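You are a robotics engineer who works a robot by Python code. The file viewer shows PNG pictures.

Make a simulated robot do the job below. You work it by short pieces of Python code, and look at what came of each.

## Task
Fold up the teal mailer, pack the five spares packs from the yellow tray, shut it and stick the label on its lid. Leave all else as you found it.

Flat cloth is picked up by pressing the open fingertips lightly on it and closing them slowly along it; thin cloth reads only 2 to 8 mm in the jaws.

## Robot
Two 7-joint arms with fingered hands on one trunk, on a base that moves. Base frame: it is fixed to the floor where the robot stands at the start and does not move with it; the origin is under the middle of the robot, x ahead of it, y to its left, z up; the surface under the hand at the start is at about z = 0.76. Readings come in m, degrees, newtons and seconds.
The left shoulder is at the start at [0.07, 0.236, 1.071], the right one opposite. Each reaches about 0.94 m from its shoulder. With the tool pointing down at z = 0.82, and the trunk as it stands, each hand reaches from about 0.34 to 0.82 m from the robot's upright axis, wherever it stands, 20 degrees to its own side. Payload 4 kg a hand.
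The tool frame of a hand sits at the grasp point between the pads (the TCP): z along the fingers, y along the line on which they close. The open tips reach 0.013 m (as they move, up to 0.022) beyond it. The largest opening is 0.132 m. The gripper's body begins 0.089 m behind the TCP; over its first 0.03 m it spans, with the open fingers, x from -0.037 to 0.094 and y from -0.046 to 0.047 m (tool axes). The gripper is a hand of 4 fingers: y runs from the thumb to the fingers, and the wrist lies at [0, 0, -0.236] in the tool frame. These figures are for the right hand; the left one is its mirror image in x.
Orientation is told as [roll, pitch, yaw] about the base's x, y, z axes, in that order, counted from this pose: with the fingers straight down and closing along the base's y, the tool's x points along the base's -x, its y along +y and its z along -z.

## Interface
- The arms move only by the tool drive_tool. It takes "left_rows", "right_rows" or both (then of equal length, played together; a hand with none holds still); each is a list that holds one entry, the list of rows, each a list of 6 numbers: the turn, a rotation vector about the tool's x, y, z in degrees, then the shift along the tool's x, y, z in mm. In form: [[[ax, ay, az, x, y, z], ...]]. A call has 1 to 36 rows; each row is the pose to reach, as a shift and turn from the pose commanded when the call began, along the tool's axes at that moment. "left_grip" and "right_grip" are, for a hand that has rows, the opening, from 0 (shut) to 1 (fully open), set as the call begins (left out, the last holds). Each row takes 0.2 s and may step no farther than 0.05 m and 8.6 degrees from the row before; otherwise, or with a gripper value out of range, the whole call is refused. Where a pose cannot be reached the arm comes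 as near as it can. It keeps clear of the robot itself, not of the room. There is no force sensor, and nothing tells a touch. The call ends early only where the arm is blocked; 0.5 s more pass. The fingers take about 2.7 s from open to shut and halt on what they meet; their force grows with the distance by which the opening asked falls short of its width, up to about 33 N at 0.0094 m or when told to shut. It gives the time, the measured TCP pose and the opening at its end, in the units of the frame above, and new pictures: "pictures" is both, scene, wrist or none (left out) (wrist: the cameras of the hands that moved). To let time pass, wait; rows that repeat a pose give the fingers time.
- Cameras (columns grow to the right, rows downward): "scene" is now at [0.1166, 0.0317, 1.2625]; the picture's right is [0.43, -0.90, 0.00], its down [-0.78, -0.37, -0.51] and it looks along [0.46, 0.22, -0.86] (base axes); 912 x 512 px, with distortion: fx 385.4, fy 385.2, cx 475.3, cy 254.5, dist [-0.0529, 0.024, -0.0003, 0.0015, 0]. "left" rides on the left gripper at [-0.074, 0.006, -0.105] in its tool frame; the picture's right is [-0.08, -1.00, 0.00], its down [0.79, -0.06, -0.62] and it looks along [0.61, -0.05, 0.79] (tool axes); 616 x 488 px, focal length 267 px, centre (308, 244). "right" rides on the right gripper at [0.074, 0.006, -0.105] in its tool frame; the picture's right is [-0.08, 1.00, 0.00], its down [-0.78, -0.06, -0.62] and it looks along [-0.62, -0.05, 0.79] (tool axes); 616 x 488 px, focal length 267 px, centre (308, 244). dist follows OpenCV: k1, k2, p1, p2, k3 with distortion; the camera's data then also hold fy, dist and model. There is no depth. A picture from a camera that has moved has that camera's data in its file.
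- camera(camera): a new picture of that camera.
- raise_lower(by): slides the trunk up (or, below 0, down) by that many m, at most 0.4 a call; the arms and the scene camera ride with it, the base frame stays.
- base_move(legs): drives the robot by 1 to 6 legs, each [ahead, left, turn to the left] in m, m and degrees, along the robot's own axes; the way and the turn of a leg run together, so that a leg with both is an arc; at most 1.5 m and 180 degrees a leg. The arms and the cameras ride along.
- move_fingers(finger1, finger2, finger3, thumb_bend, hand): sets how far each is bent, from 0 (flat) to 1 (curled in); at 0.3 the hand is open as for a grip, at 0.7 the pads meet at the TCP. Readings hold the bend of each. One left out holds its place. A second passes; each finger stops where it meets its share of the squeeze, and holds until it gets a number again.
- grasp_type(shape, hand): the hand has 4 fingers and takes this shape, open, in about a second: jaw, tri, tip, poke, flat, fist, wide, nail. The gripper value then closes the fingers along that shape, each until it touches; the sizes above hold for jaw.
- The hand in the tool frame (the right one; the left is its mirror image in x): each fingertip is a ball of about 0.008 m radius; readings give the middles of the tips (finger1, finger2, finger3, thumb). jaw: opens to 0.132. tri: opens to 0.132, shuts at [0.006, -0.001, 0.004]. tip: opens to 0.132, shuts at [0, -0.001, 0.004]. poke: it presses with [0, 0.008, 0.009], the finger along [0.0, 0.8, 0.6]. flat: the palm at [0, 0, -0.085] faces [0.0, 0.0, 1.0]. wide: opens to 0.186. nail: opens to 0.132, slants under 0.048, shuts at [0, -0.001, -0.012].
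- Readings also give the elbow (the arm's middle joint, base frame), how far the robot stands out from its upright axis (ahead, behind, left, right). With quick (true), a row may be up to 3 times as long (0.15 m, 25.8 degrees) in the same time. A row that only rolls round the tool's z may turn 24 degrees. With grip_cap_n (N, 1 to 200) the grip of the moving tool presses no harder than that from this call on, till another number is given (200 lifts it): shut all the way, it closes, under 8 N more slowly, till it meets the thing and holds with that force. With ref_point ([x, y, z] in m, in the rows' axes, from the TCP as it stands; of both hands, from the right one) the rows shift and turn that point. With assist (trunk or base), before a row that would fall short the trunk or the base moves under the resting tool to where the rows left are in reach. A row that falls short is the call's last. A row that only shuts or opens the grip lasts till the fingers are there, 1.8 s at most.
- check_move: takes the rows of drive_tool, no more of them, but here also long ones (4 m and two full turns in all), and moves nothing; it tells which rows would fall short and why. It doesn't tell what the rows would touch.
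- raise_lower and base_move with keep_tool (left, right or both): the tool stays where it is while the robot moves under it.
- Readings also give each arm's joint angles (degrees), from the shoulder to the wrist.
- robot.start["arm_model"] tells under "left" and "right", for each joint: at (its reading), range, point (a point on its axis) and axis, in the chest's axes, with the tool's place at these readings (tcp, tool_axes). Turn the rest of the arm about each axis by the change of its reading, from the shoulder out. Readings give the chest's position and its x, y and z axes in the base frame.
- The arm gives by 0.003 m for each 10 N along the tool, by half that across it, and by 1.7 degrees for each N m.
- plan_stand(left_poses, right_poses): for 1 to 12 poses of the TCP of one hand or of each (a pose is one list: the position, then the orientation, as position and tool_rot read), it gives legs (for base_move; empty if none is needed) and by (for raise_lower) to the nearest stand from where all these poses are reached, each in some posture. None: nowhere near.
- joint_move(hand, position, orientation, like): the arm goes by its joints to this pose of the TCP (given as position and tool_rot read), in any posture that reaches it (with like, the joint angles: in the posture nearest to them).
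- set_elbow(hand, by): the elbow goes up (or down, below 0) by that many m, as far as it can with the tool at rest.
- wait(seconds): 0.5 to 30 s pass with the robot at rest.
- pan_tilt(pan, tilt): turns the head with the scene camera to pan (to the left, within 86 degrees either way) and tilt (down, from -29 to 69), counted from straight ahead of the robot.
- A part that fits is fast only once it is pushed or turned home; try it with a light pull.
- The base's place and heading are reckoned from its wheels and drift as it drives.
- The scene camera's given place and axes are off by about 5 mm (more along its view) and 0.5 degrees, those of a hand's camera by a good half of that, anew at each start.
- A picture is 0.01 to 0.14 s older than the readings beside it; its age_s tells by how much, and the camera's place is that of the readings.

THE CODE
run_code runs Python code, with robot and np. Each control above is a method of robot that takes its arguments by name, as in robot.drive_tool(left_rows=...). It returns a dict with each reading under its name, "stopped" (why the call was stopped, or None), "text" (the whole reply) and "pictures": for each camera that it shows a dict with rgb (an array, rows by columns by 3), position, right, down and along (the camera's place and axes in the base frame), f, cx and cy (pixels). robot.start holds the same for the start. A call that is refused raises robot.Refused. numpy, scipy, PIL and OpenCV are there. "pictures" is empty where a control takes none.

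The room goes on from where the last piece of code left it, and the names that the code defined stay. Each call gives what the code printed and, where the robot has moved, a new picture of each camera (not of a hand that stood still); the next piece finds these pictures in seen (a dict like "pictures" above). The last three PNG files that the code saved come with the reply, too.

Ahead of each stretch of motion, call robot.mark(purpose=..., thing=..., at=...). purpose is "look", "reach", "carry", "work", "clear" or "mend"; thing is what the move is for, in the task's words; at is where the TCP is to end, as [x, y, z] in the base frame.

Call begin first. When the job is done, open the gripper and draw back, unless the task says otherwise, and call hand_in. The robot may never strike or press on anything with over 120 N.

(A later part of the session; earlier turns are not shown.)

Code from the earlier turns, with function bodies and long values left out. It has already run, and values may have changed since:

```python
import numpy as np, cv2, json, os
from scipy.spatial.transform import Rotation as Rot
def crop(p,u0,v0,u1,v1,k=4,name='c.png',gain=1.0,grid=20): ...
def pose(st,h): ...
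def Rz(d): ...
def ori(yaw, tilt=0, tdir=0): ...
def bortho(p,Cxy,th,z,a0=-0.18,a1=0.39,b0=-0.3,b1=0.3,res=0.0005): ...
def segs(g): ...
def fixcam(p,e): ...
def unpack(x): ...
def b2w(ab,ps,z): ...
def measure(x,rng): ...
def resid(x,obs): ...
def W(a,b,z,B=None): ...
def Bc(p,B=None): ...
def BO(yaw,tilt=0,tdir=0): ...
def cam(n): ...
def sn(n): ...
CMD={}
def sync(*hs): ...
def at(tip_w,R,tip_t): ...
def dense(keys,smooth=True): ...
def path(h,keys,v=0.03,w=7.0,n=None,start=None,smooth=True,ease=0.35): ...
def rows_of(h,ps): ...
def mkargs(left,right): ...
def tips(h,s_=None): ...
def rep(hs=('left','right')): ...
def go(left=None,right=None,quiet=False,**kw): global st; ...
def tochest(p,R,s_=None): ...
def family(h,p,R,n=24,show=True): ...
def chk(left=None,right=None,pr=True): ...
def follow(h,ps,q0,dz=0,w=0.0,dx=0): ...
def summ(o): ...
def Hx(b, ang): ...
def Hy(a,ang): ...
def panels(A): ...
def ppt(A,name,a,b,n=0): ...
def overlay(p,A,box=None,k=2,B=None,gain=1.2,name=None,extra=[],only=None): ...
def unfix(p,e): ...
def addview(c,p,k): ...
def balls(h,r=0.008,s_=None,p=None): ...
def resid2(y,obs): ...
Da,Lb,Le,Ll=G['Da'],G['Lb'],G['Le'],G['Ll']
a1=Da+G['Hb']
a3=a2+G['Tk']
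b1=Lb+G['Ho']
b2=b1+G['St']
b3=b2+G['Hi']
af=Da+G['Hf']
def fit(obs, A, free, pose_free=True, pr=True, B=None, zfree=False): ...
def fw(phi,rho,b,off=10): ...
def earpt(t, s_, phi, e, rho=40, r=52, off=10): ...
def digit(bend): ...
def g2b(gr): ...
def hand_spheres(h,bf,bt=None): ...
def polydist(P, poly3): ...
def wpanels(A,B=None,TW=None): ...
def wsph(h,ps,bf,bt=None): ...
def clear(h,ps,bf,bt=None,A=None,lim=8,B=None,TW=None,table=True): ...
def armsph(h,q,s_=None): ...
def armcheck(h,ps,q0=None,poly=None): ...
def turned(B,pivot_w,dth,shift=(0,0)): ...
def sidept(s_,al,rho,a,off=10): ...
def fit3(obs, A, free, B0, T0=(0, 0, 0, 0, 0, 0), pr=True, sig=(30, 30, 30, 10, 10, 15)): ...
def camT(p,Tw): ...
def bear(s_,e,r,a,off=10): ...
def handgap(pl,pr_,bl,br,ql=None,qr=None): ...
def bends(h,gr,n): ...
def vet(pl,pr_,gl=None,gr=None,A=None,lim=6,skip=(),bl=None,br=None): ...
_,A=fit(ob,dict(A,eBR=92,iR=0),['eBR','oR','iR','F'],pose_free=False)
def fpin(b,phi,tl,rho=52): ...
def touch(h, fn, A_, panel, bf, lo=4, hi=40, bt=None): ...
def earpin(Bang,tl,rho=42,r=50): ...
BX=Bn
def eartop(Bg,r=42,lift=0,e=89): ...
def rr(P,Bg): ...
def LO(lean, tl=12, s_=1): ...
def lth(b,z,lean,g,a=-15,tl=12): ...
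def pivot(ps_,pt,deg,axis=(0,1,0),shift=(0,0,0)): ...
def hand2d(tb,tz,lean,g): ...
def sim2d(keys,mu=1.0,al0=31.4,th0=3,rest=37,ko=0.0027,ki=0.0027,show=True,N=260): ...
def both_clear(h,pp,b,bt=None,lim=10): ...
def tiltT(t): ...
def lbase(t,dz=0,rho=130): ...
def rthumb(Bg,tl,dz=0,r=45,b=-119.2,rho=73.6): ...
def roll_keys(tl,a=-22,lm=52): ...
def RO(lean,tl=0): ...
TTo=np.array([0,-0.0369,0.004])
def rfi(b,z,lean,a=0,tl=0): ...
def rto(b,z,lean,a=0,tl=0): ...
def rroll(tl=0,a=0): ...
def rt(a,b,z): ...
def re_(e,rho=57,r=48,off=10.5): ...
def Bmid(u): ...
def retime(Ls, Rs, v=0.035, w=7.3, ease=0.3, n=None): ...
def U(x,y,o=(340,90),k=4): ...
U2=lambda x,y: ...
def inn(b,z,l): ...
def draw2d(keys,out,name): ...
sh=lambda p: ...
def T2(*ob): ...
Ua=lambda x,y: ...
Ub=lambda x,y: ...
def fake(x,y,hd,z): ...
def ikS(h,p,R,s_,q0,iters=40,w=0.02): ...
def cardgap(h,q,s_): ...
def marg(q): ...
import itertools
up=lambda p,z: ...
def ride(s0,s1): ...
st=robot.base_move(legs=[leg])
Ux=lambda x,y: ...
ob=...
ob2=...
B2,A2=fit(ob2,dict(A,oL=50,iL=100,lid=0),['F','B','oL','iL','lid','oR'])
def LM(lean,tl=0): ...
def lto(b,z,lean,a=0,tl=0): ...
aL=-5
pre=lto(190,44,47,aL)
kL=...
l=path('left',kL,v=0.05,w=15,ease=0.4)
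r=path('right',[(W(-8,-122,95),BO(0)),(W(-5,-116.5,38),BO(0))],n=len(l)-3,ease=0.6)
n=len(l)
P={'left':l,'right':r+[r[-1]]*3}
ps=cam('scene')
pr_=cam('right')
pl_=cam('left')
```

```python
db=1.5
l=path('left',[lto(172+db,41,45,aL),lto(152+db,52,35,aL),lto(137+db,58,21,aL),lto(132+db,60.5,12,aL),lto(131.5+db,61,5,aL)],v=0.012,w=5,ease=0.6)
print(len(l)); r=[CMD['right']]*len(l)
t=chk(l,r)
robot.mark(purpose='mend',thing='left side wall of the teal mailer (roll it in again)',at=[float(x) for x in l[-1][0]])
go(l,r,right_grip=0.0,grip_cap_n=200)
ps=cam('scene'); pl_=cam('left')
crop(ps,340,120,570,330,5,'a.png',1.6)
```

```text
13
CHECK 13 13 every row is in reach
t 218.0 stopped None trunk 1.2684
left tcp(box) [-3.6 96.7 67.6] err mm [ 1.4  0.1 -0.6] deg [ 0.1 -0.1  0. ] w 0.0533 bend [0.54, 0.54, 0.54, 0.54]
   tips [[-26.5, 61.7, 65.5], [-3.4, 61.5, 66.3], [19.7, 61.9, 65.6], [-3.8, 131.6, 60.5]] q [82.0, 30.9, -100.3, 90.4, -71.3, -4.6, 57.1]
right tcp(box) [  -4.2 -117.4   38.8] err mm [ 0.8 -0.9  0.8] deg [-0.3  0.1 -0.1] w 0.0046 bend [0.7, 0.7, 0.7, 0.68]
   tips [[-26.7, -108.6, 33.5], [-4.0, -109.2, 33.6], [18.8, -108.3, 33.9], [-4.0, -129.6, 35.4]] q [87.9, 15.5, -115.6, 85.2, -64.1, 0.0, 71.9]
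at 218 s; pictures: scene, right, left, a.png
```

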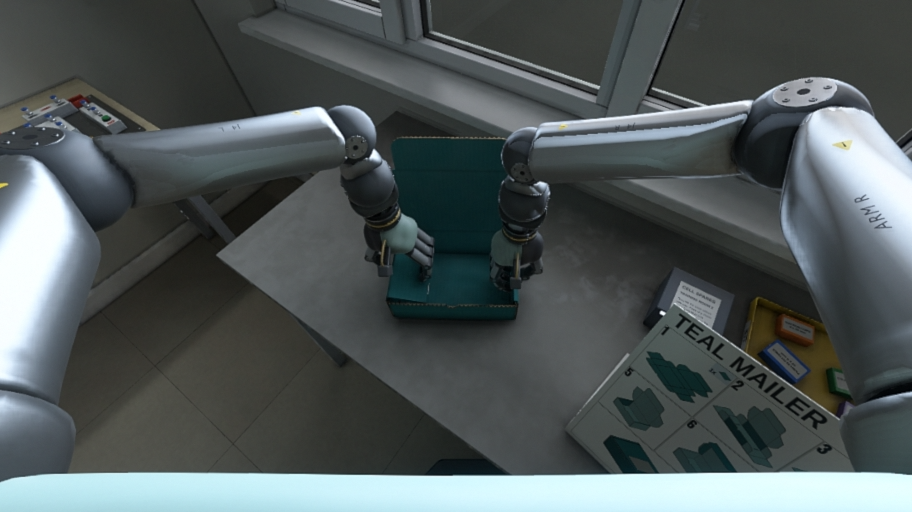

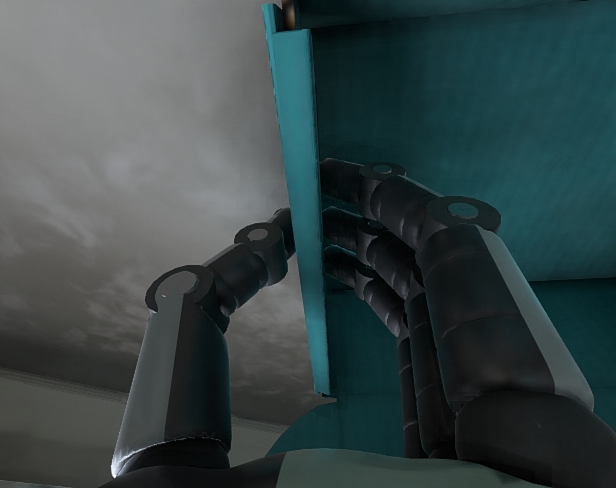

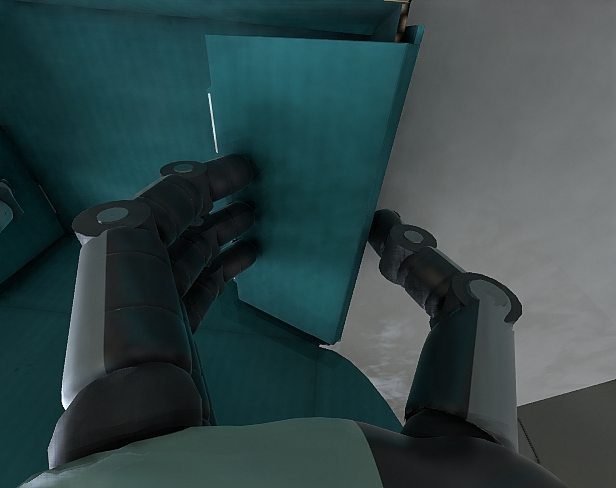

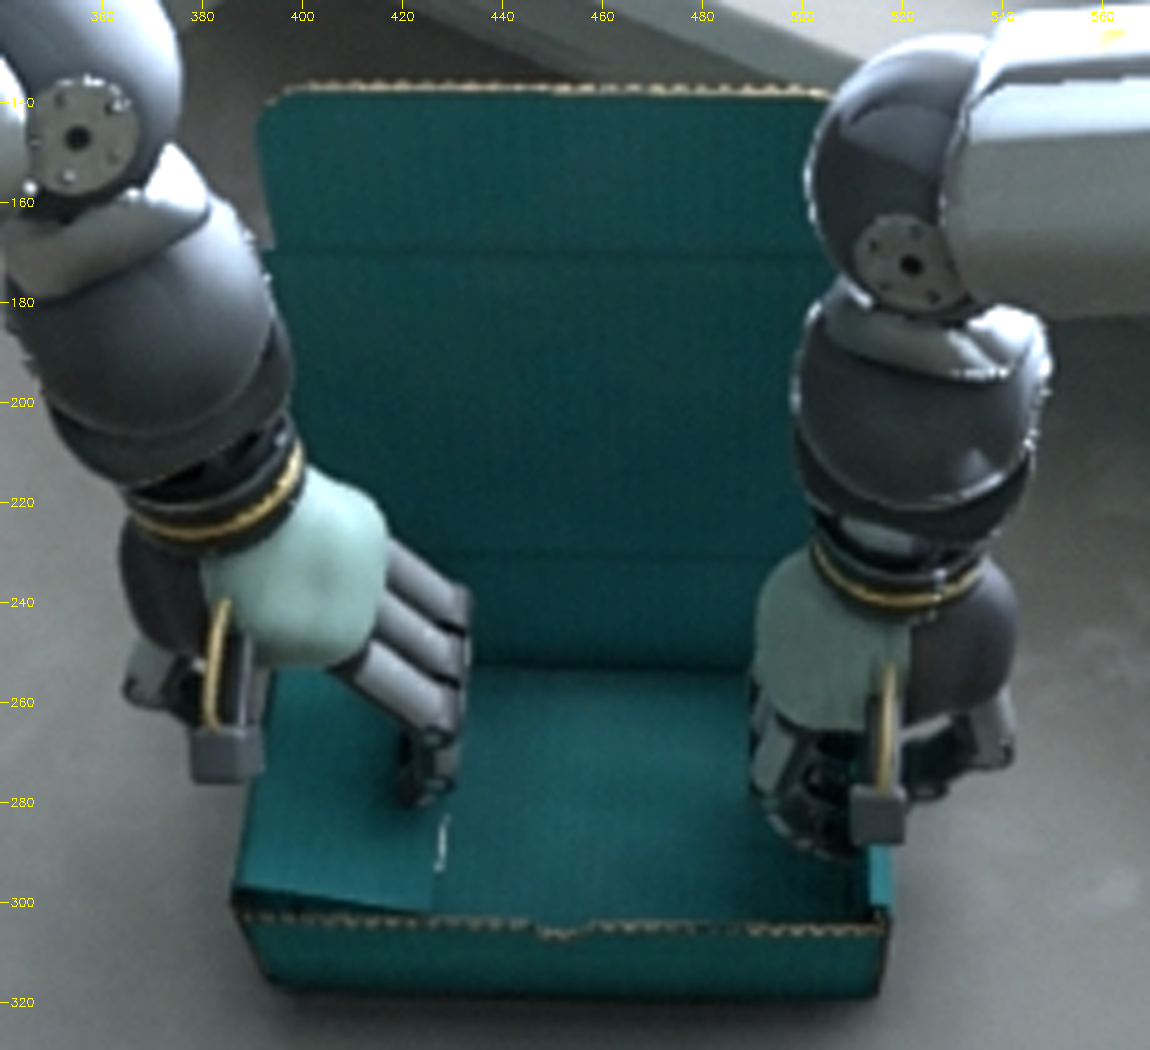

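```python
lC=[(W(aL,b,z),LM(le)) for b,z,le in [(101,57,3.5),(106,46,2),(111,37,.7),(115,33,0),(116,32.5,0),(116,32.5,0)]]
robot.mark(purpose='work',thing='left inner wall of the teal mailer',at=[float(x) for x in lC[-1][0]])
go(lC,None,left_grip=0.0,grip_cap_n=200)
st=robot.move_fingers(finger1=0.8,finger2=0.8,finger3=0.8,thumb_bend=0.70,hand='left'); rep()
pl_=cam('left'); crop(pl_,120,0,470,488,2,'b.png',2.0,50)
```

```text
t 219.7 stopped None trunk 1.2725
left tcp(box) [ -1.9 114.   31.4] err mm [ 3.1 -2.  -1.1] deg [-0.2  0.4 -0.2] w 0.0335 bend [0.6, 0.6, 0.6, 0.6]
   tips [[-25.1, 89.8, 26.4], [-2.6, 90.0, 26.3], [21.2, 90.1, 26.9], [-1.7, 139.0, 29.0]] q [80.0, 27.8, -104.2, 85.0, -70.4, -7.0, 55.2]
t 221.1 stopped None trunk 1.2726
left tcp(box) [ -2.1 113.6  31.2] err mm [ 2.9 -2.4 -1.3] deg [ 0.1  0.4 -0.1] w 0.0162 bend [0.72, 0.72, 0.72, 0.7]
   tips [[-25.4, 107.5, 30.7], [-2.1, 107.6, 30.5], [20.7, 107.4, 29.9], [-1.8, 127.8, 25.6]] q [80.0, 27.6, -104.3, 84.8, -70.6, -7.2, 55.4]
right tcp(box) [  -4.8 -115.3   38.9] err mm [0.2 1.2 0.9] deg [ 0.   0.3 -0.1] w 0.005 bend [0.7, 0.7, 0.7, 0.68]
   tips [[-27.4, -106.5, 33.7], [-4.7, -107.1, 33.7], [18.2, -106.2, 34.0], [-4.7, -127.5, 35.4]] q [87.6, 15.4, -115.6, 84.7, -63.7, 0.0, 71.6]
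at 221 s; pictures: scene, left, b.png
```

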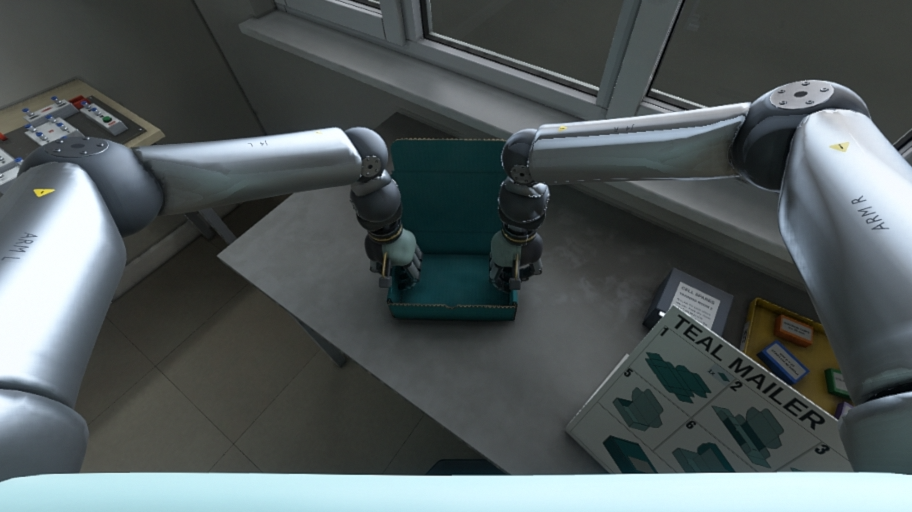

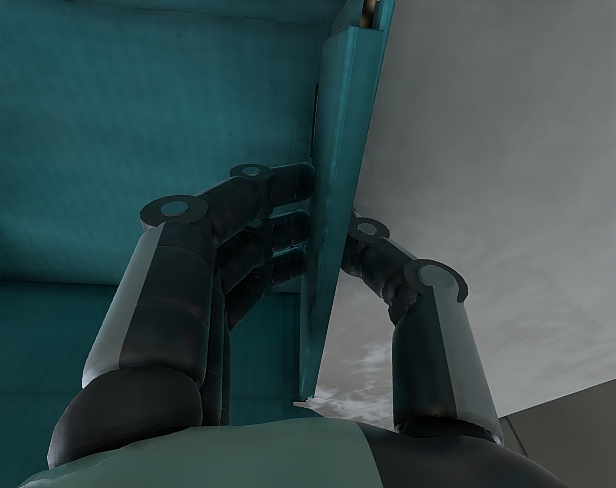

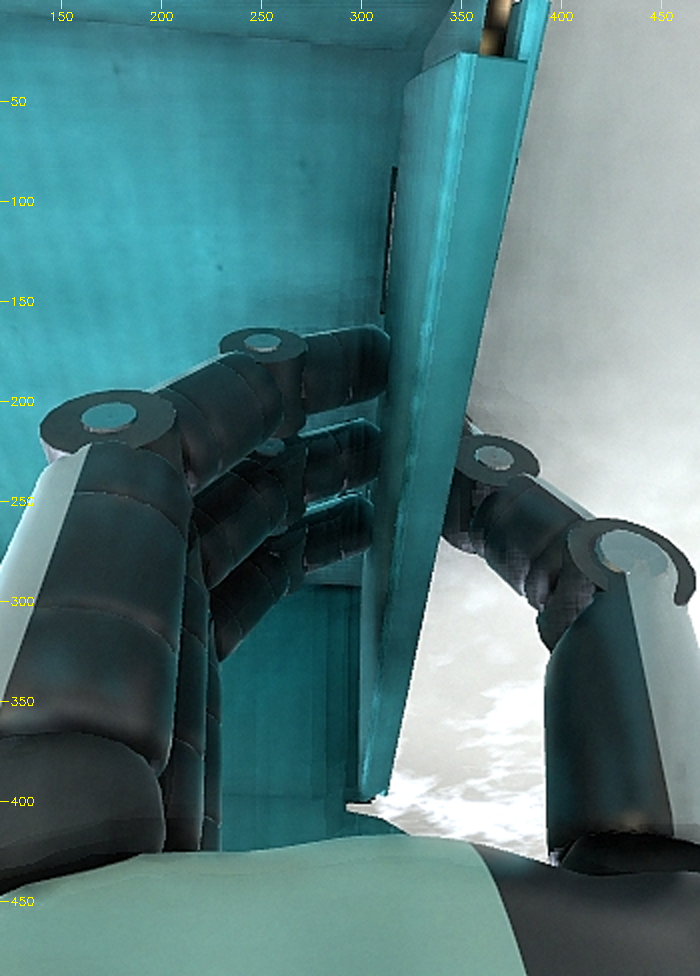

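```python
pc=pose(st,'left')[0]+np.array([0,0.0,-0.004])+Rz(BX['th'])@np.array([0,0.004,0])
c0=CMD['left']
lP=[pivot(c0,pc,d,(1,0,0),(0,0,-z)) for d,z in ((2,1.5),(4.5,3.5),(7,5.5),(8,7),(8,7))]
robot.mark(purpose='work',thing='left inner wall of the teal mailer (press its tabs into the slots)',at=[float(x) for x in lP[-1][0]])
go(lP,None); rep(['right'])
pl_=cam('left'); crop(pl_,120,0,470,488,2,'b.png',2.0,50); crop(pl_,270,50,350,180,8,'a.png',2.5,20)
```

```text
t 222.3 stopped None trunk 1.2693
left tcp(box) [ -2.1 112.3  27.2] err mm [ 2.9 -3.   2. ] deg [ 0.  -0.   0.2] w 0.016 bend [0.74, 0.74, 0.74, 0.66]
   tips [[-25.1, 109.6, 27.6], [-2.1, 110.7, 28.0], [20.8, 110.1, 27.4], [-2.0, 131.2, 25.8]] q [83.0, 20.5, -110.4, 82.3, -73.4, -7.6, 61.4]
t 222.3 stopped None trunk 1.2693
right tcp(box) [  -5.6 -115.4   37. ] err mm [-0.6  1.1 -1. ] deg [ 0.1  0.3 -0.1] w 0.0049 bend [0.69, 0.69, 0.69, 0.68]
   tips [[-28.1, -106.6, 31.8], [-5.4, -107.2, 31.8], [17.4, -106.3, 32.1], [-5.8, -126.5, 33.8]] q [87.7, 15.5, -115.5, 84.9, -63.7, 0.1, 71.7]
at 222 s; pictures: scene, left, b.png, a.png
```

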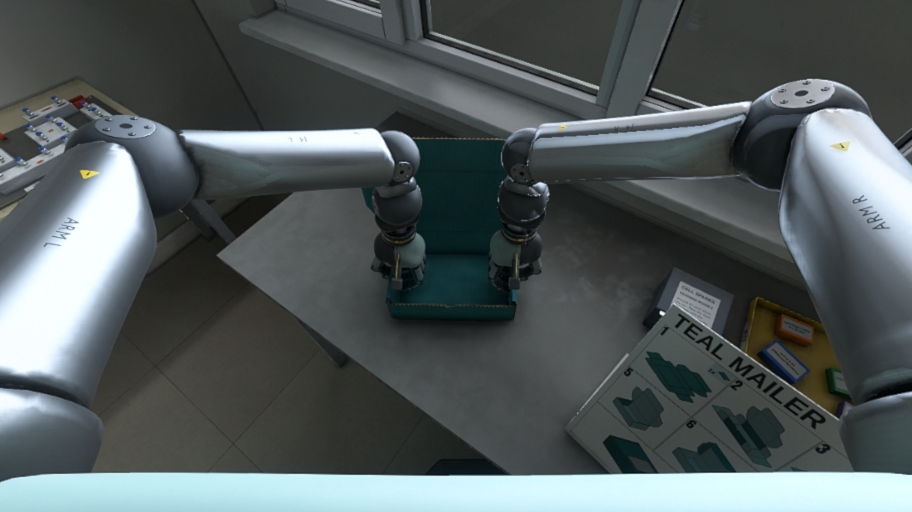

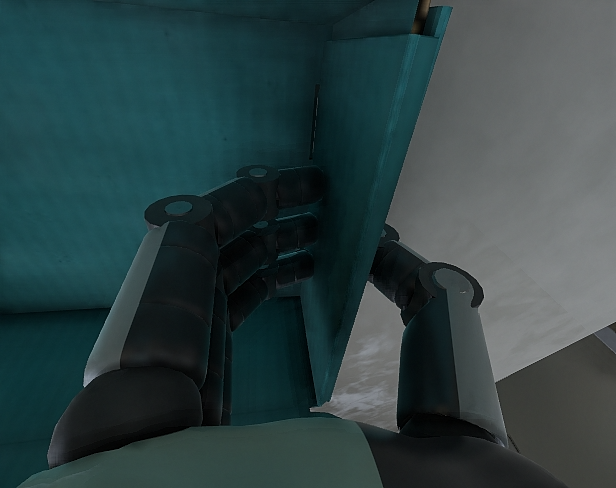

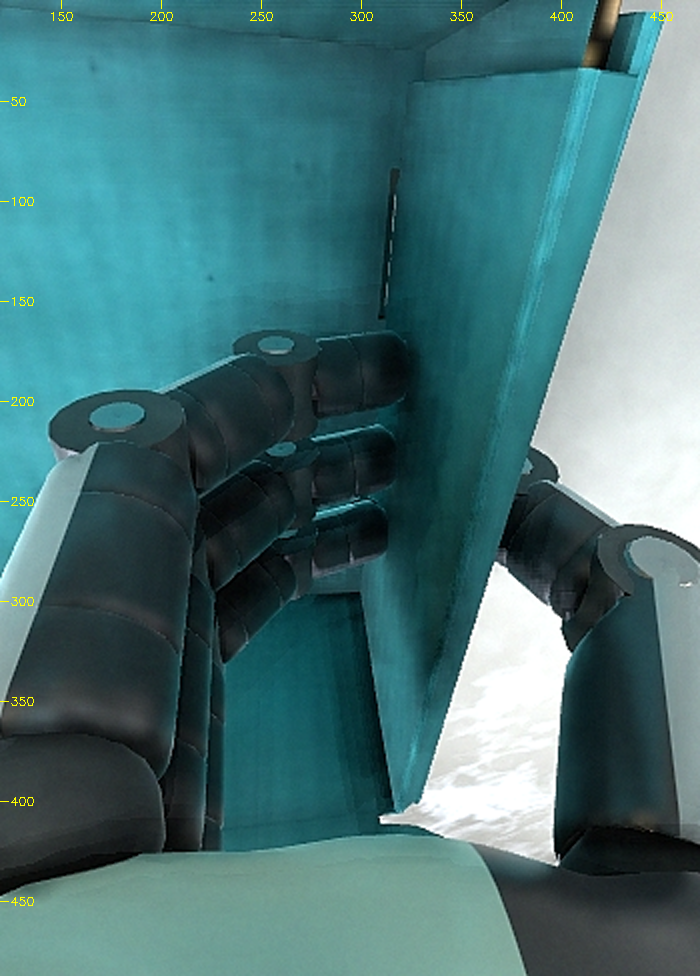

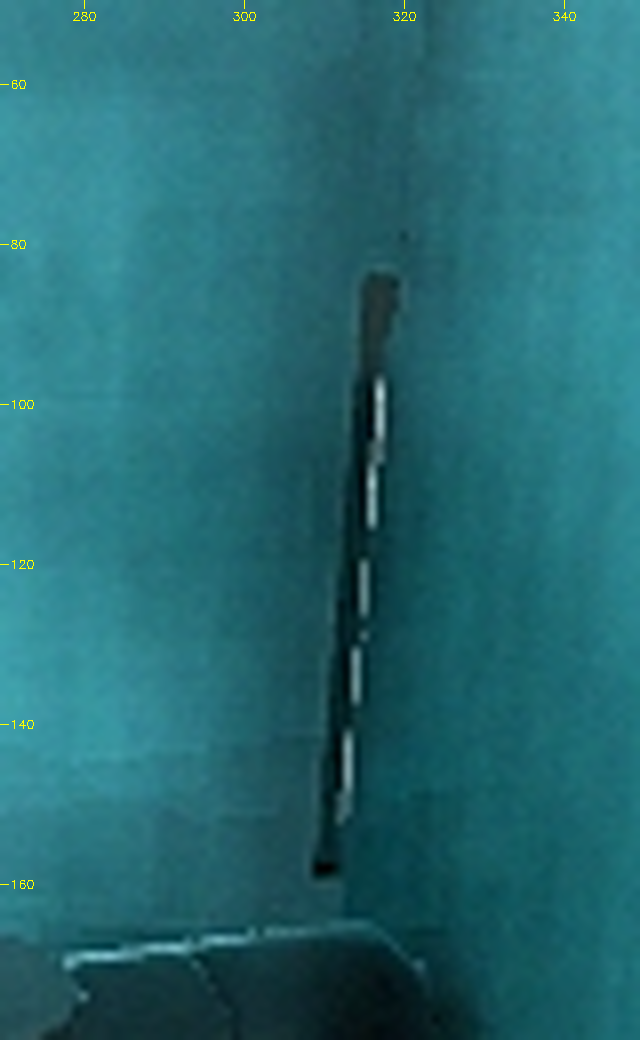

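```python
c0=CMD['left']
l=[c0,(c0[0]+Rz(BX['th'])@np.array([0,0.001,0.001]),c0[1]),(c0[0]+Rz(BX['th'])@np.array([0,0.003,0.004]),c0[1]),(c0[0]+Rz(BX['th'])@np.array([0,0.004,0.008]),c0[1]),(c0[0]+Rz(BX['th'])@np.array([0,0.004,0.012]),c0[1])]
c1=CMD['right']; r=[c1,c1,up(c1,1),up(c1,4),up(c1,8)]
robot.mark(purpose='clear',thing='teal mailer (let go of both side walls)',at=[float(x) for x in l[-1][0]])
go(l,r,left_grip=0.3,right_grip=0.3)
pl_=cam('left'); pr_=cam('right'); ps=cam('scene'); crop(pl_,120,0,470,488,2,'b.png',2.0,50); crop(pl_,270,50,370,180,8,'a.png',2.5,20)
```

```text
t 225.4 stopped None trunk 1.2704
left tcp(box) [ -2.7 117.1  36.1] err mm [ 2.3 -2.2 -1.1] deg [ 0.  -0.   0.1] w 0.04 bend [0.58, 0.58, 0.58, 0.58]
   tips [[-25.1, 89.4, 27.1], [-2.2, 89.6, 27.0], [19.9, 90.0, 26.4], [-3.1, 146.6, 36.9]] q [84.7, 21.3, -111.6, 83.9, -73.0, -6.5, 62.1]
right tcp(box) [  -6.  -117.9   46.9] err mm [-1.  -1.4  0.9] deg [-0.3  0.3 -0.2] w 0.0398 bend [0.58, 0.58, 0.58, 0.58]
   tips [[-29.0, -90.0, 42.4], [-5.8, -90.1, 42.0], [16.1, -90.1, 41.0], [-6.7, -148.0, 43.1]] q [88.4, 15.9, -115.1, 85.9, -64.6, 0.2, 72.2]
at 225 s; pictures: scene, right, left, b.png, a.png
```

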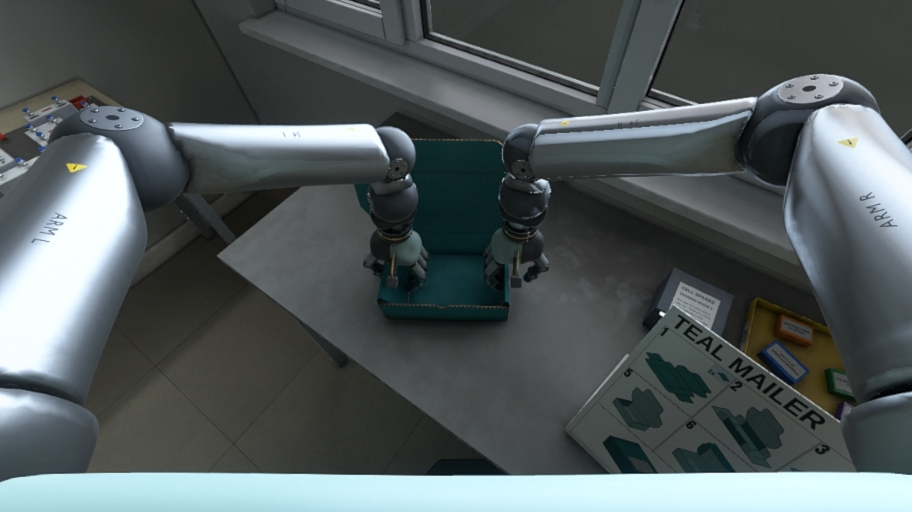

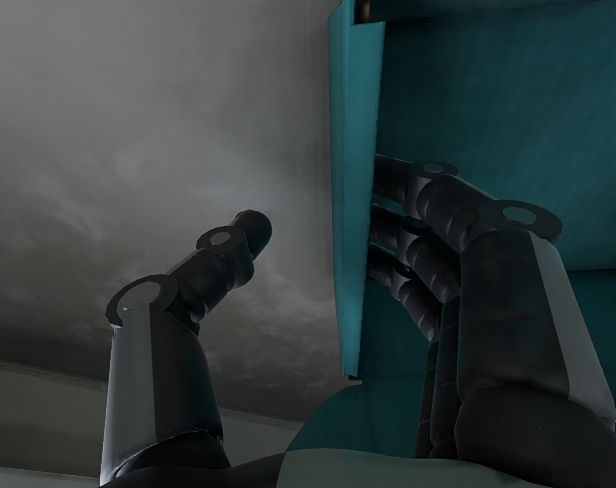

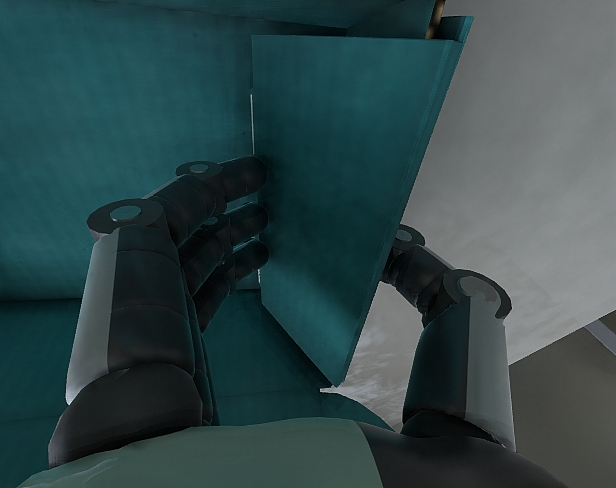

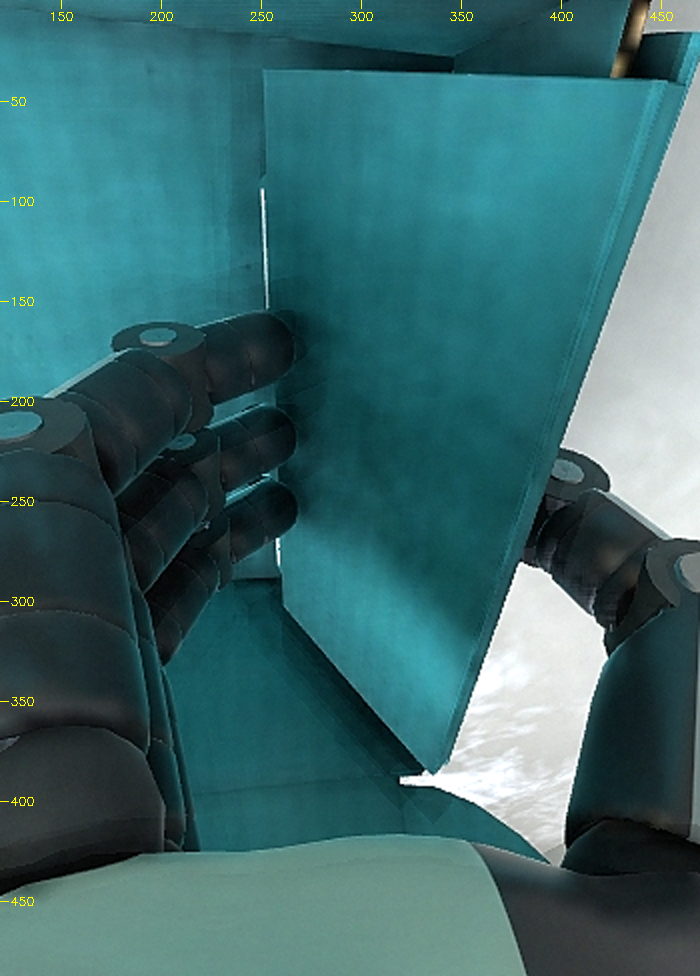

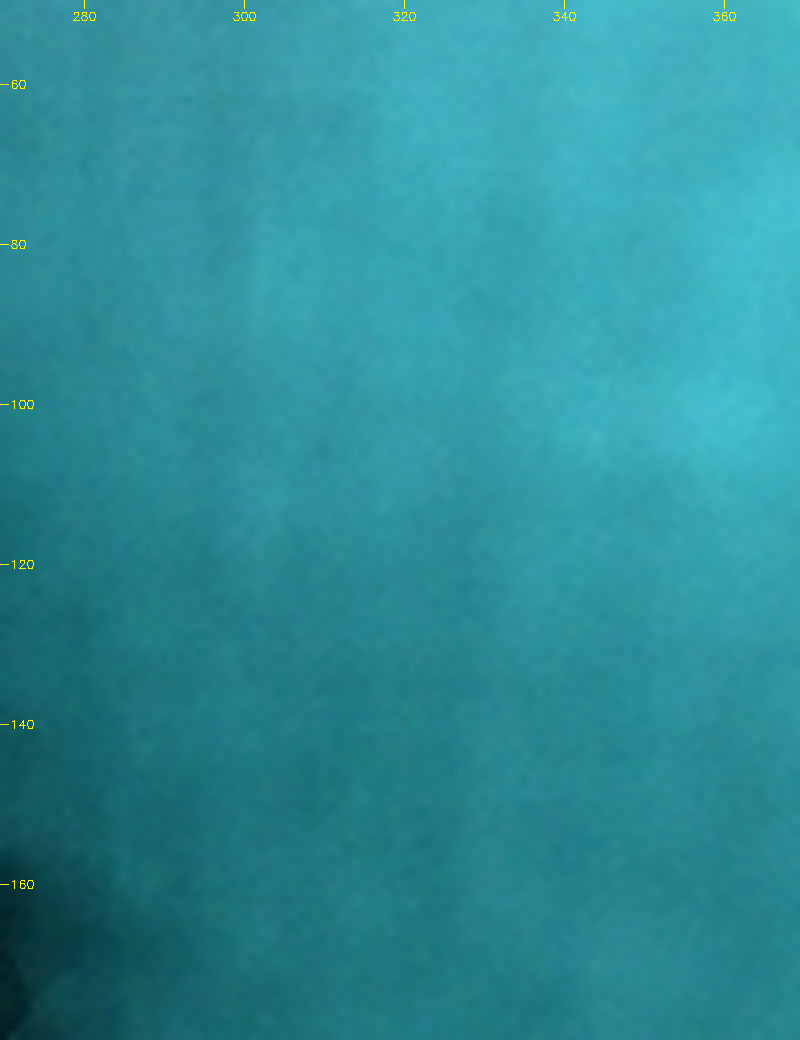

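```python
crop(ps,350,200,560,335,6,'a.png',1.8); crop(pr_,280,0,440,120,7,'b.png',2.0); crop(pr_,300,330,400,410,10,'c.png',2.0)
```

```text
at 225 s; pictures: a.png, b.png, c.png
```

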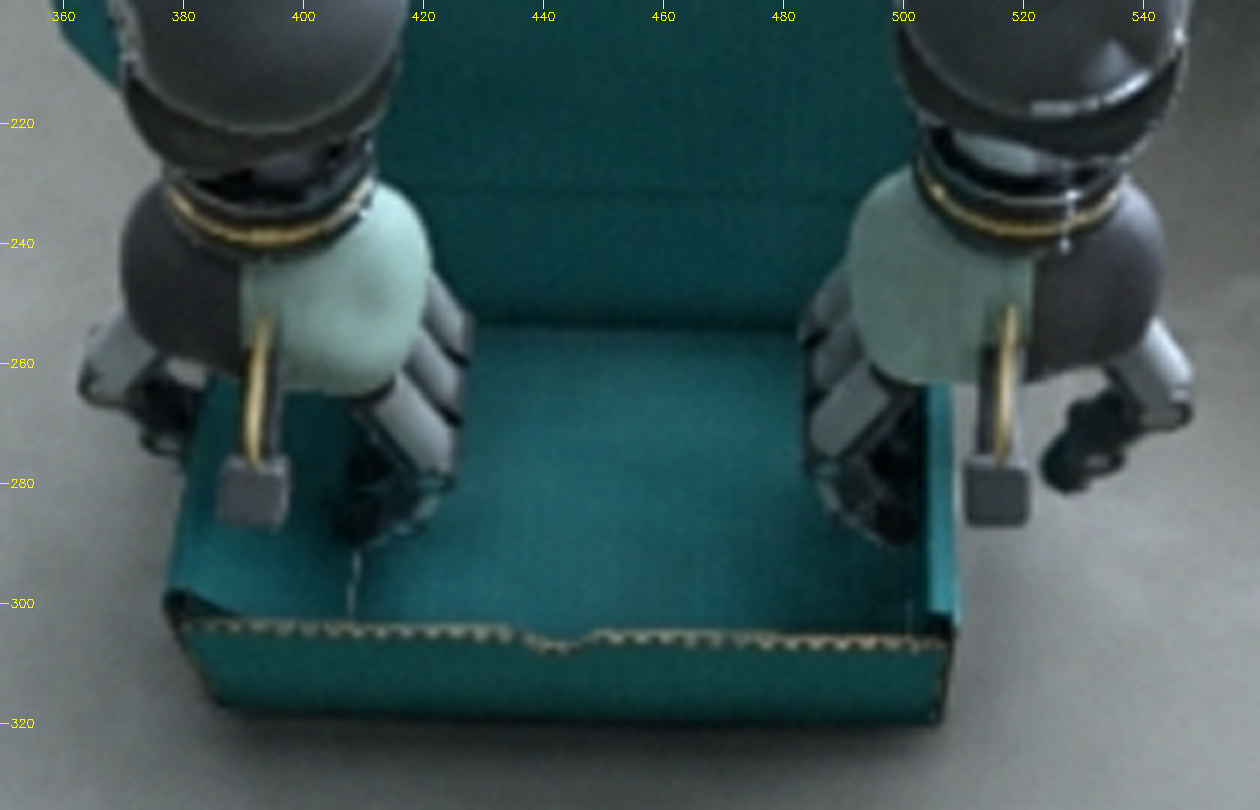

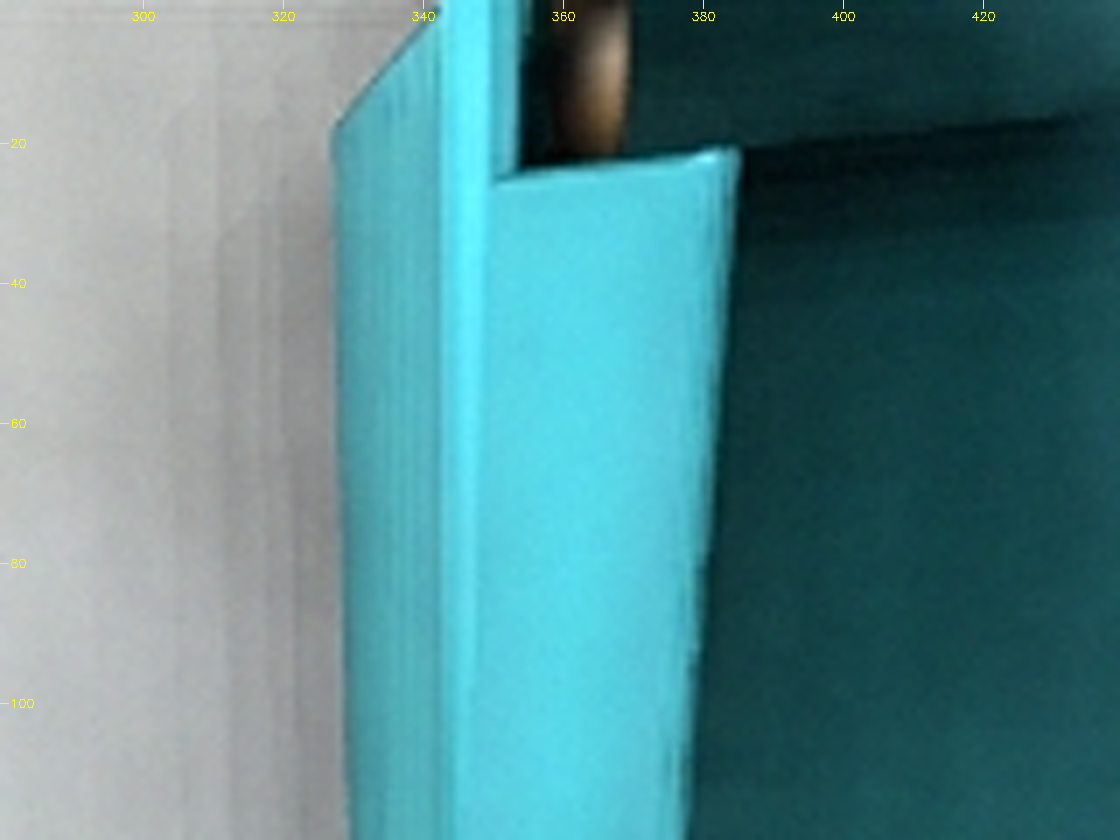

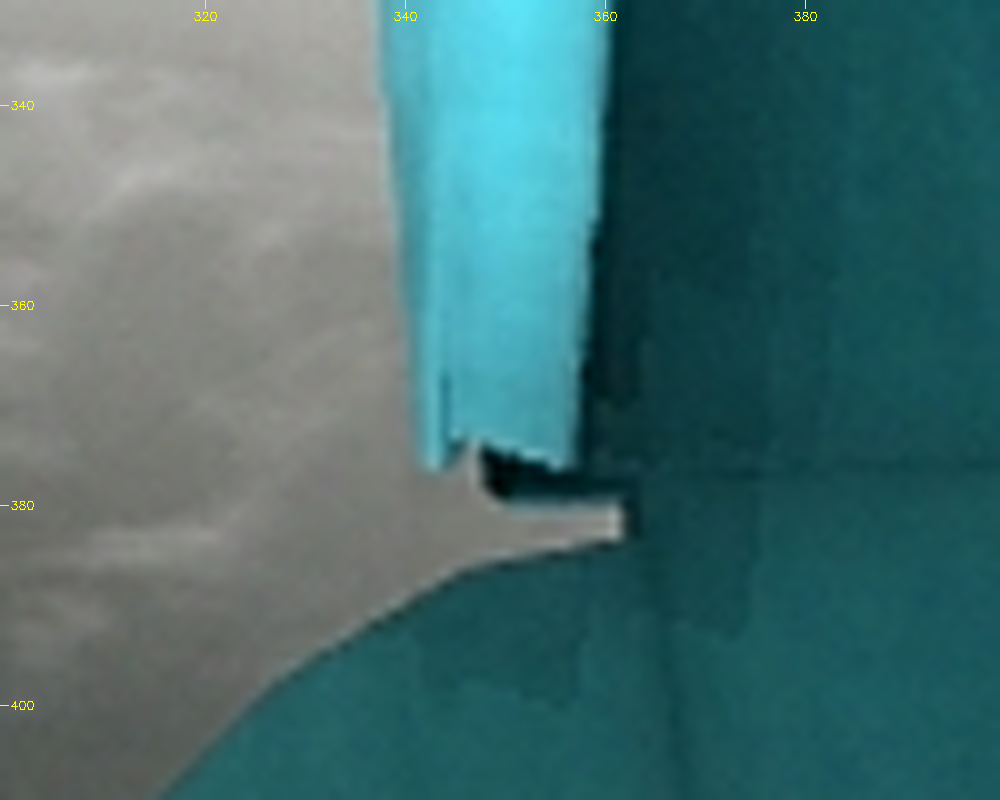

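```python
Ux=lambda x,y:U(x,y,(350,200),6); Uy=lambda x,y:U(x,y,(280,0),7); Uz=lambda x,y:U(x,y,(300,330),10)
ob=[(ps,'F',(-af,Le),Ux(180,625)),(ps,'F',(-af,-Le),Ux(946,645)),(ps,'base',((-Da-1.5,-100,-1),(-Da-1.5,100,-1)),Ux(260,712)),(ps,'base',((-Da-1.5,-100,-1),(-Da-1.5,100,-1)),Ux(900,723)),
(ps,'base',((Da-1.5,-100,1.5),(Da-1.5,100,1.5)),Ux(500,325)),(ps,'base',((Da-1.5,-100,1.5),(Da-1.5,100,1.5)),Ux(780,330)),
(pr_,'oR',(-Da-1,-Lb,-1.5),Uy(333,130)),(pr_,'oR',(Da+1,-b1,-1.5),Uz(424,468)),(pr_,'iR',(-75,-b2,-1.5),Uy(738,150)),(pr_,'iR',(75,-b2,-1.5),Uz(572,466)),
(pr_,'B',(a1,-Ll),Uz(622,478)),
(pl_,'iL',(-74,b3,-1.5),(252,35)),(pl_,'iL',(74,b3,-1.5),(261,303)),(pl_,'oL',(-Da-1,b1,-1.5),(473,17)),(pl_,'oL',(Da+1,b1,-1.5),(341,385))]
B2,A2=fit(ob,dict(A,oL=85,iL=150),['F','B','oL','iL','oR','iR'])
print(B2)
overlay(pr_,A2,(280,0,440,420),3,B=B2,name='a.png',gain=1.6,only=['oR','iR','F','base','B'])
overlay(pl_,A2,None,2,B=B2,name='b.png',gain=1.6,only=['oL','iL','F','base','B'])
```

```text
shift(box mm) [ 0.2 15.5] dth -0.44 dz 0.0 {'F': 83.2, 'B': 85.4, 'oL': 87.3, 'iL': 151.5, 'oR': 89.5, 'iR': 140.5} res [-1.2 -0.4 -1.8  0.3  1.1 -0.6  0.7  0.2 -0.6 -0.5 -2.8 -1.5  0.7  0.8 -0.6  0.2  0.2  0.  -0.1 -6.8 -0.2 -3.2 -0.3  0.5  2.3 -4.4]
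{'c': array([0.4821, 0.0503]), 'th': np.float64(32.51408729503374), 'z': np.float64(0.7630000079957497)}
at 225 s; pictures: a.png, b.png
```

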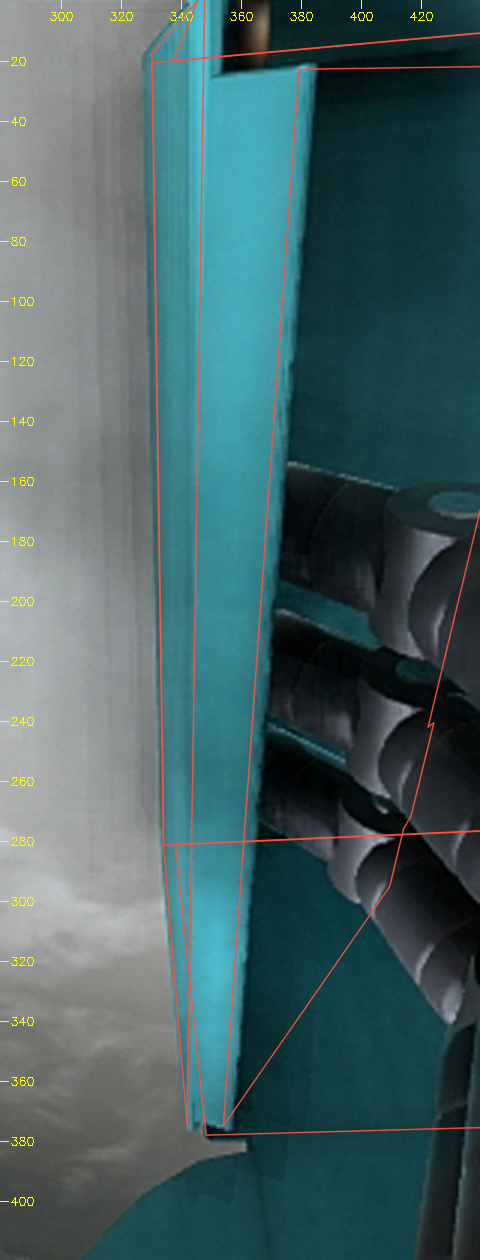

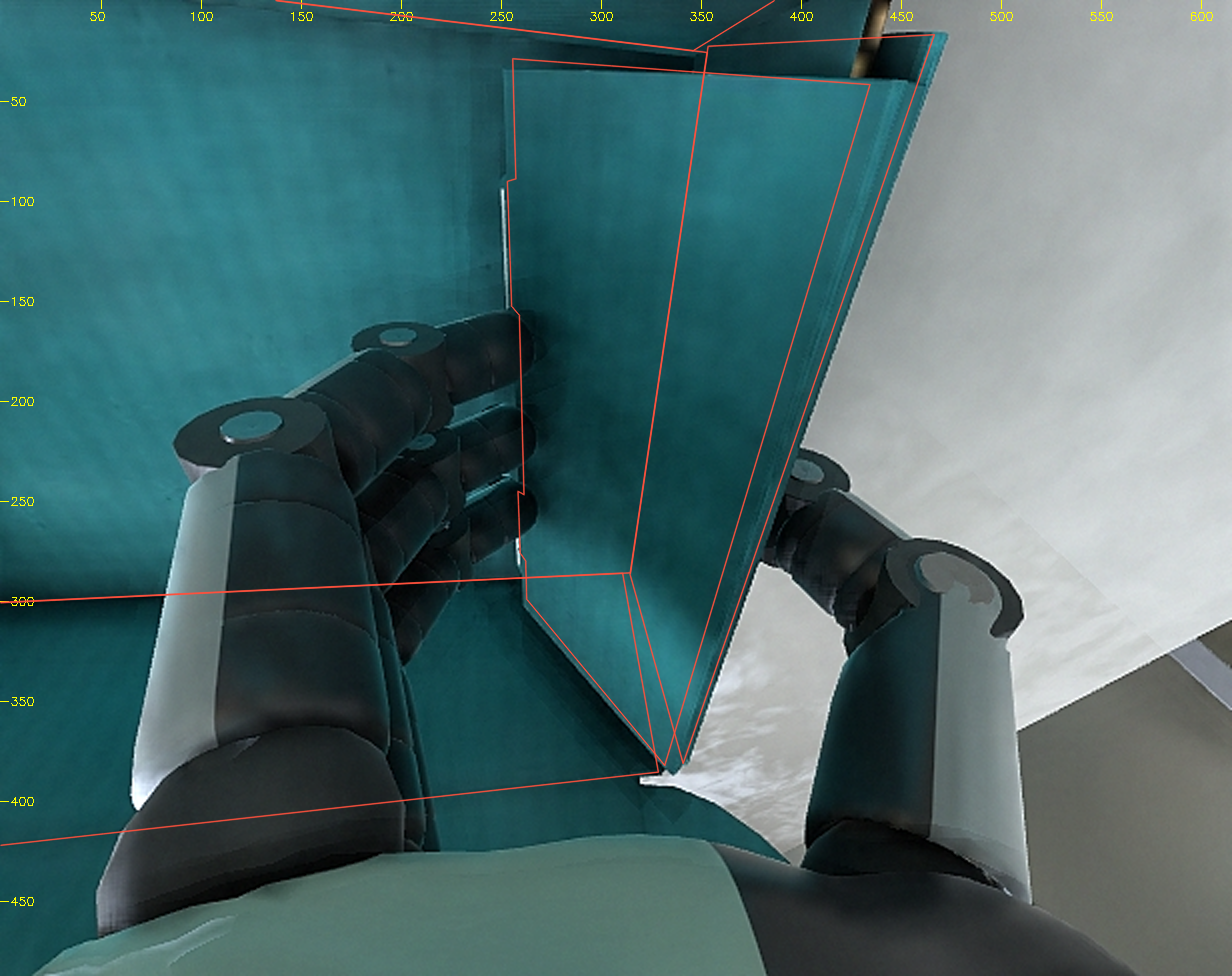

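```python
BX.update(B2); A.update(F=84,B=85,oL=90,iL=180,oR=90,iR=180); rep()
TH0_=np.array([0,-0.0096,0.004])
def Rbox(yaw,lean,tl): return Rz(BX['th'])@Rot.from_euler('y',-tl,degrees=True).as_matrix()@ori(yaw,lean,90)
obj=wpanels(A)
def mind(h,p,b,names,bt=None,skipn=()):
    N,P,r=wsph(h,p,b,bt); m=np.array([n not in skipn for n in N]); best=(999,)
    for n in names:
        d=(polydist(P[m],obj[n])-r[m]-0.001)*1000; i=d.argmin(); best=min(best,(round(d[i]),n,np.array(N)[m][i]))
    return best
res=[]
for leL,tlL in ((0,0),(15,15),(20,25),(10,30)):
    pL=(W(-5,118,33),LM(leL,tlL)); rr=[]
    for aR_,yaw,le,tl in itertools.product((45,52,58),(-20,0,20,40),(30,40,50),(10,20,30)):
        R_=Rbox(yaw,le,tl); pR=at(W(aR_,114.5,84),R_,TH0_)
        g_=handgap(pL,pR,0.69,0.70)
        if g_[0]<3: continue
        c=mind('right',pR,0.7,['lid','wL','B','tuck']); c2=mind('right',pR,0.7,['oL','iL'],skipn=('th.2',))
        rr.append((min(g_[0],c[0],c2[0]+6),aR_,yaw,le,tl,g_,c,c2))
    rr.sort(key=lambda x:-x[0]); print('L',leL,tlL,mind('left',pL,0.69,['F','base','wL','lid']),mind('left',pL,0.69,['oL','iL'],skipn=('th.2','f1.2','f2.2','f3.2')))
    for x in rr[:5]: print('   ',x)
```

```text
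t 225.4 stopped None trunk 1.2704
left tcp(box) [ -3.6 101.6  36.1] err mm [ 2.4 -2.2 -1.1] deg [ 0.  -0.   0.1] w 0.04 bend [0.58, 0.58, 0.58, 0.58]
   tips [[-25.9, 73.7, 27.1], [-3.0, 74.1, 27.0], [19.1, 74.7, 26.4], [-4.3, 131.0, 36.9]] q [84.7, 21.3, -111.6, 83.9, -73.0, -6.5, 62.1]
right tcp(box) [  -5.2 -133.4   46.9] err mm [-1.  -1.4  0.9] deg [-0.3  0.3 -0.2] w 0.0398 bend [0.58, 0.58, 0.58, 0.58]
   tips [[-28.4, -105.8, 42.4], [-5.2, -105.7, 42.0], [16.7, -105.4, 41.0], [-5.7, -163.6, 43.1]] q [88.4, 15.9, -115.1, 85.9, -64.6, 0.2, 72.2]
L 0 0 (20, 'base', np.str_('f1.2')) (11, 'iL', np.str_('f3.1'))
L 15 15 (17, 'base', np.str_('f1.2')) (7, 'iL', np.str_('f1.1'))
    (4, 52, -20, 50, 20, (7, 'palm', 'f1.1'), (4, 'wL', np.str_('f3.2')), (9, 'iL', np.str_('th.1')))
    (3, 45, -20, 30, 10, (3, 'palm', 'cam'), (5, 'wL', np.str_('f3.1')), (10, 'oL', np.str_('f3.2')))
    (3, 45, -20, 40, 10, (9, 'f3.1', 'th.1'), (3, 'lid', np.str_('aux')), (11, 'iL', np.str_('th.1')))
    (3, 52, -20, 40, 20, (5, 'palm', 'f1.0'), (3, 'wL', np.str_('f3.2')), (11, 'iL', np.str_('th.1')))
    (-2, 45, -20, 50, 10, (9, 'f3.1', 'th.1'), (-2, 'lid', np.str_('aux')), (10, 'iL', np.str_('th.1')))
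L 20 25 (14, 'base', np.str_('f1.2')) (3, 'iL', np.str_('f1.0'))
    (11, 45, -20, 50, 20, (16, 'f3.1', 'th.1'), (11, 'wL', np.str_('f3.2')), (9, 'iL', np.str_('th.1')))
    (10, 45, -20, 40, 20, (16, 'f3.1', 'th.1'), (10, 'wL', np.str_('f3.2')), (11, 'iL', np.str_('th.1')))
    (10, 45, 0, 30, 10, (11, 'palm', 'f1.0'), (10, 'lid', np.str_('aux')), (8, 'oL', np.str_('f1.2')))
    (9, 45, -20, 30, 20, (10, 'palm', 'cam'), (9, 'wL', np.str_('f3.2')), (12, 'iL', np.str_('th.1')))
    (8, 45, -20, 50, 30, (8, 'f3.0', 'f1.1'), (14, 'wL', np.str_('f3.2')), (9, 'iL', np.str_('th.1')))
L 10 30 (11, 'base', np.str_('f1.2')) (8, 'iL', np.str_('f1.1'))
    (14, 45, -20, 50, 30, (14, 'palm', 'f1.0'), (14, 'wL', np.str_('f3.2')), (9, 'iL', np.str_('th.1')))
    (11, 45, -20, 50, 20, (17, 'f3.1', 'th.1'), (11, 'wL', np.str_('f3.2')), (9, 'iL', np.str_('th.1')))
    (11, 52, 0, 50, 20, (16, 'palm', 'f1.0'), (11, 'wL', np.str_('f3.2')), (7, 'oL', np.str_('f1.2')))
    (10, 45, 0, 30, 10, (13, 'palm', 'cam'), (10, 'lid', np.str_('aux')), (8, 'oL', np.str_('f1.2')))
    (10, 52, 0, 40, 20, (15, 'palm', 'f1.0'), (10, 'wL', np.str_('f3.2')), (6, 'oL', np.str_('f1.2')))
at 225 s; pictures: none, as the robot has not moved
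```

```python
FT3=np.array([0,0.0278,0.005])
rtip=lambda a,b,z,R_:at(W(a,b,z),R_,FT3)
e_=pose(st,'right')[0]-CMD['right'][0]
sh=lambda p:(p[0]-0.6*e_,p[1])
R0b=BO(0)
r=path('right',[sh(rtip(-5,-101,50,R0b)),sh(rtip(-4,-101,80,R0b)),sh(rtip(-2,-107,92,R0b)),sh(rtip(0,-114,91,R0b))],v=0.016,ease=0.4)+[sh(rtip(0,-114.3,z,R0b)) for z in (85,80,76,73,72)]
print(len(r),[np.round(Bc(p[0]+p[1]@FT3)).tolist() for p in r])
robot.mark(purpose='work',thing='top of the right side wall of the teal mailer (press it down until the tabs click)',at=[float(x) for x in r[-1][0]])
pr_before=pr_
go(None,r)
pr_=cam('right'); pl_=cam('left'); ps=cam('scene')
crop(pr_,300,0,480,420,3,'a.png',2.0,20); crop(ps,350,200,560,335,6,'b.png',1.8)
```

```text
10 [[-4.0, -100.0, 50.0], [-4.0, -100.0, 63.0], [-3.0, -100.0, 78.0], [-2.0, -104.0, 90.0], [1.0, -113.0, 90.0], [1.0, -113.0, 84.0], [1.0, -113.0, 79.0], [1.0, -113.0, 75.0], [1.0, -113.0, 72.0], [1.0, -113.0, 71.0]]
t 227.9 stopped None trunk 1.2675
right tcp(box) [  -0.2 -141.    86.5] err mm [-0.8  0.3 10. ] deg [0.8 0.3 0.2] w 0.039 bend [0.59, 0.59, 0.59, 0.58]
   tips [[-23.1, -115.0, 81.6], [-0.9, -114.1, 81.4], [22.7, -114.8, 82.6], [-0.7, -171.1, 82.1]] q [92.9, 18.7, -113.8, 89.4, -66.4, 3.4, 72.7]
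at 228 s; pictures: scene, right, a.png, b.png
```

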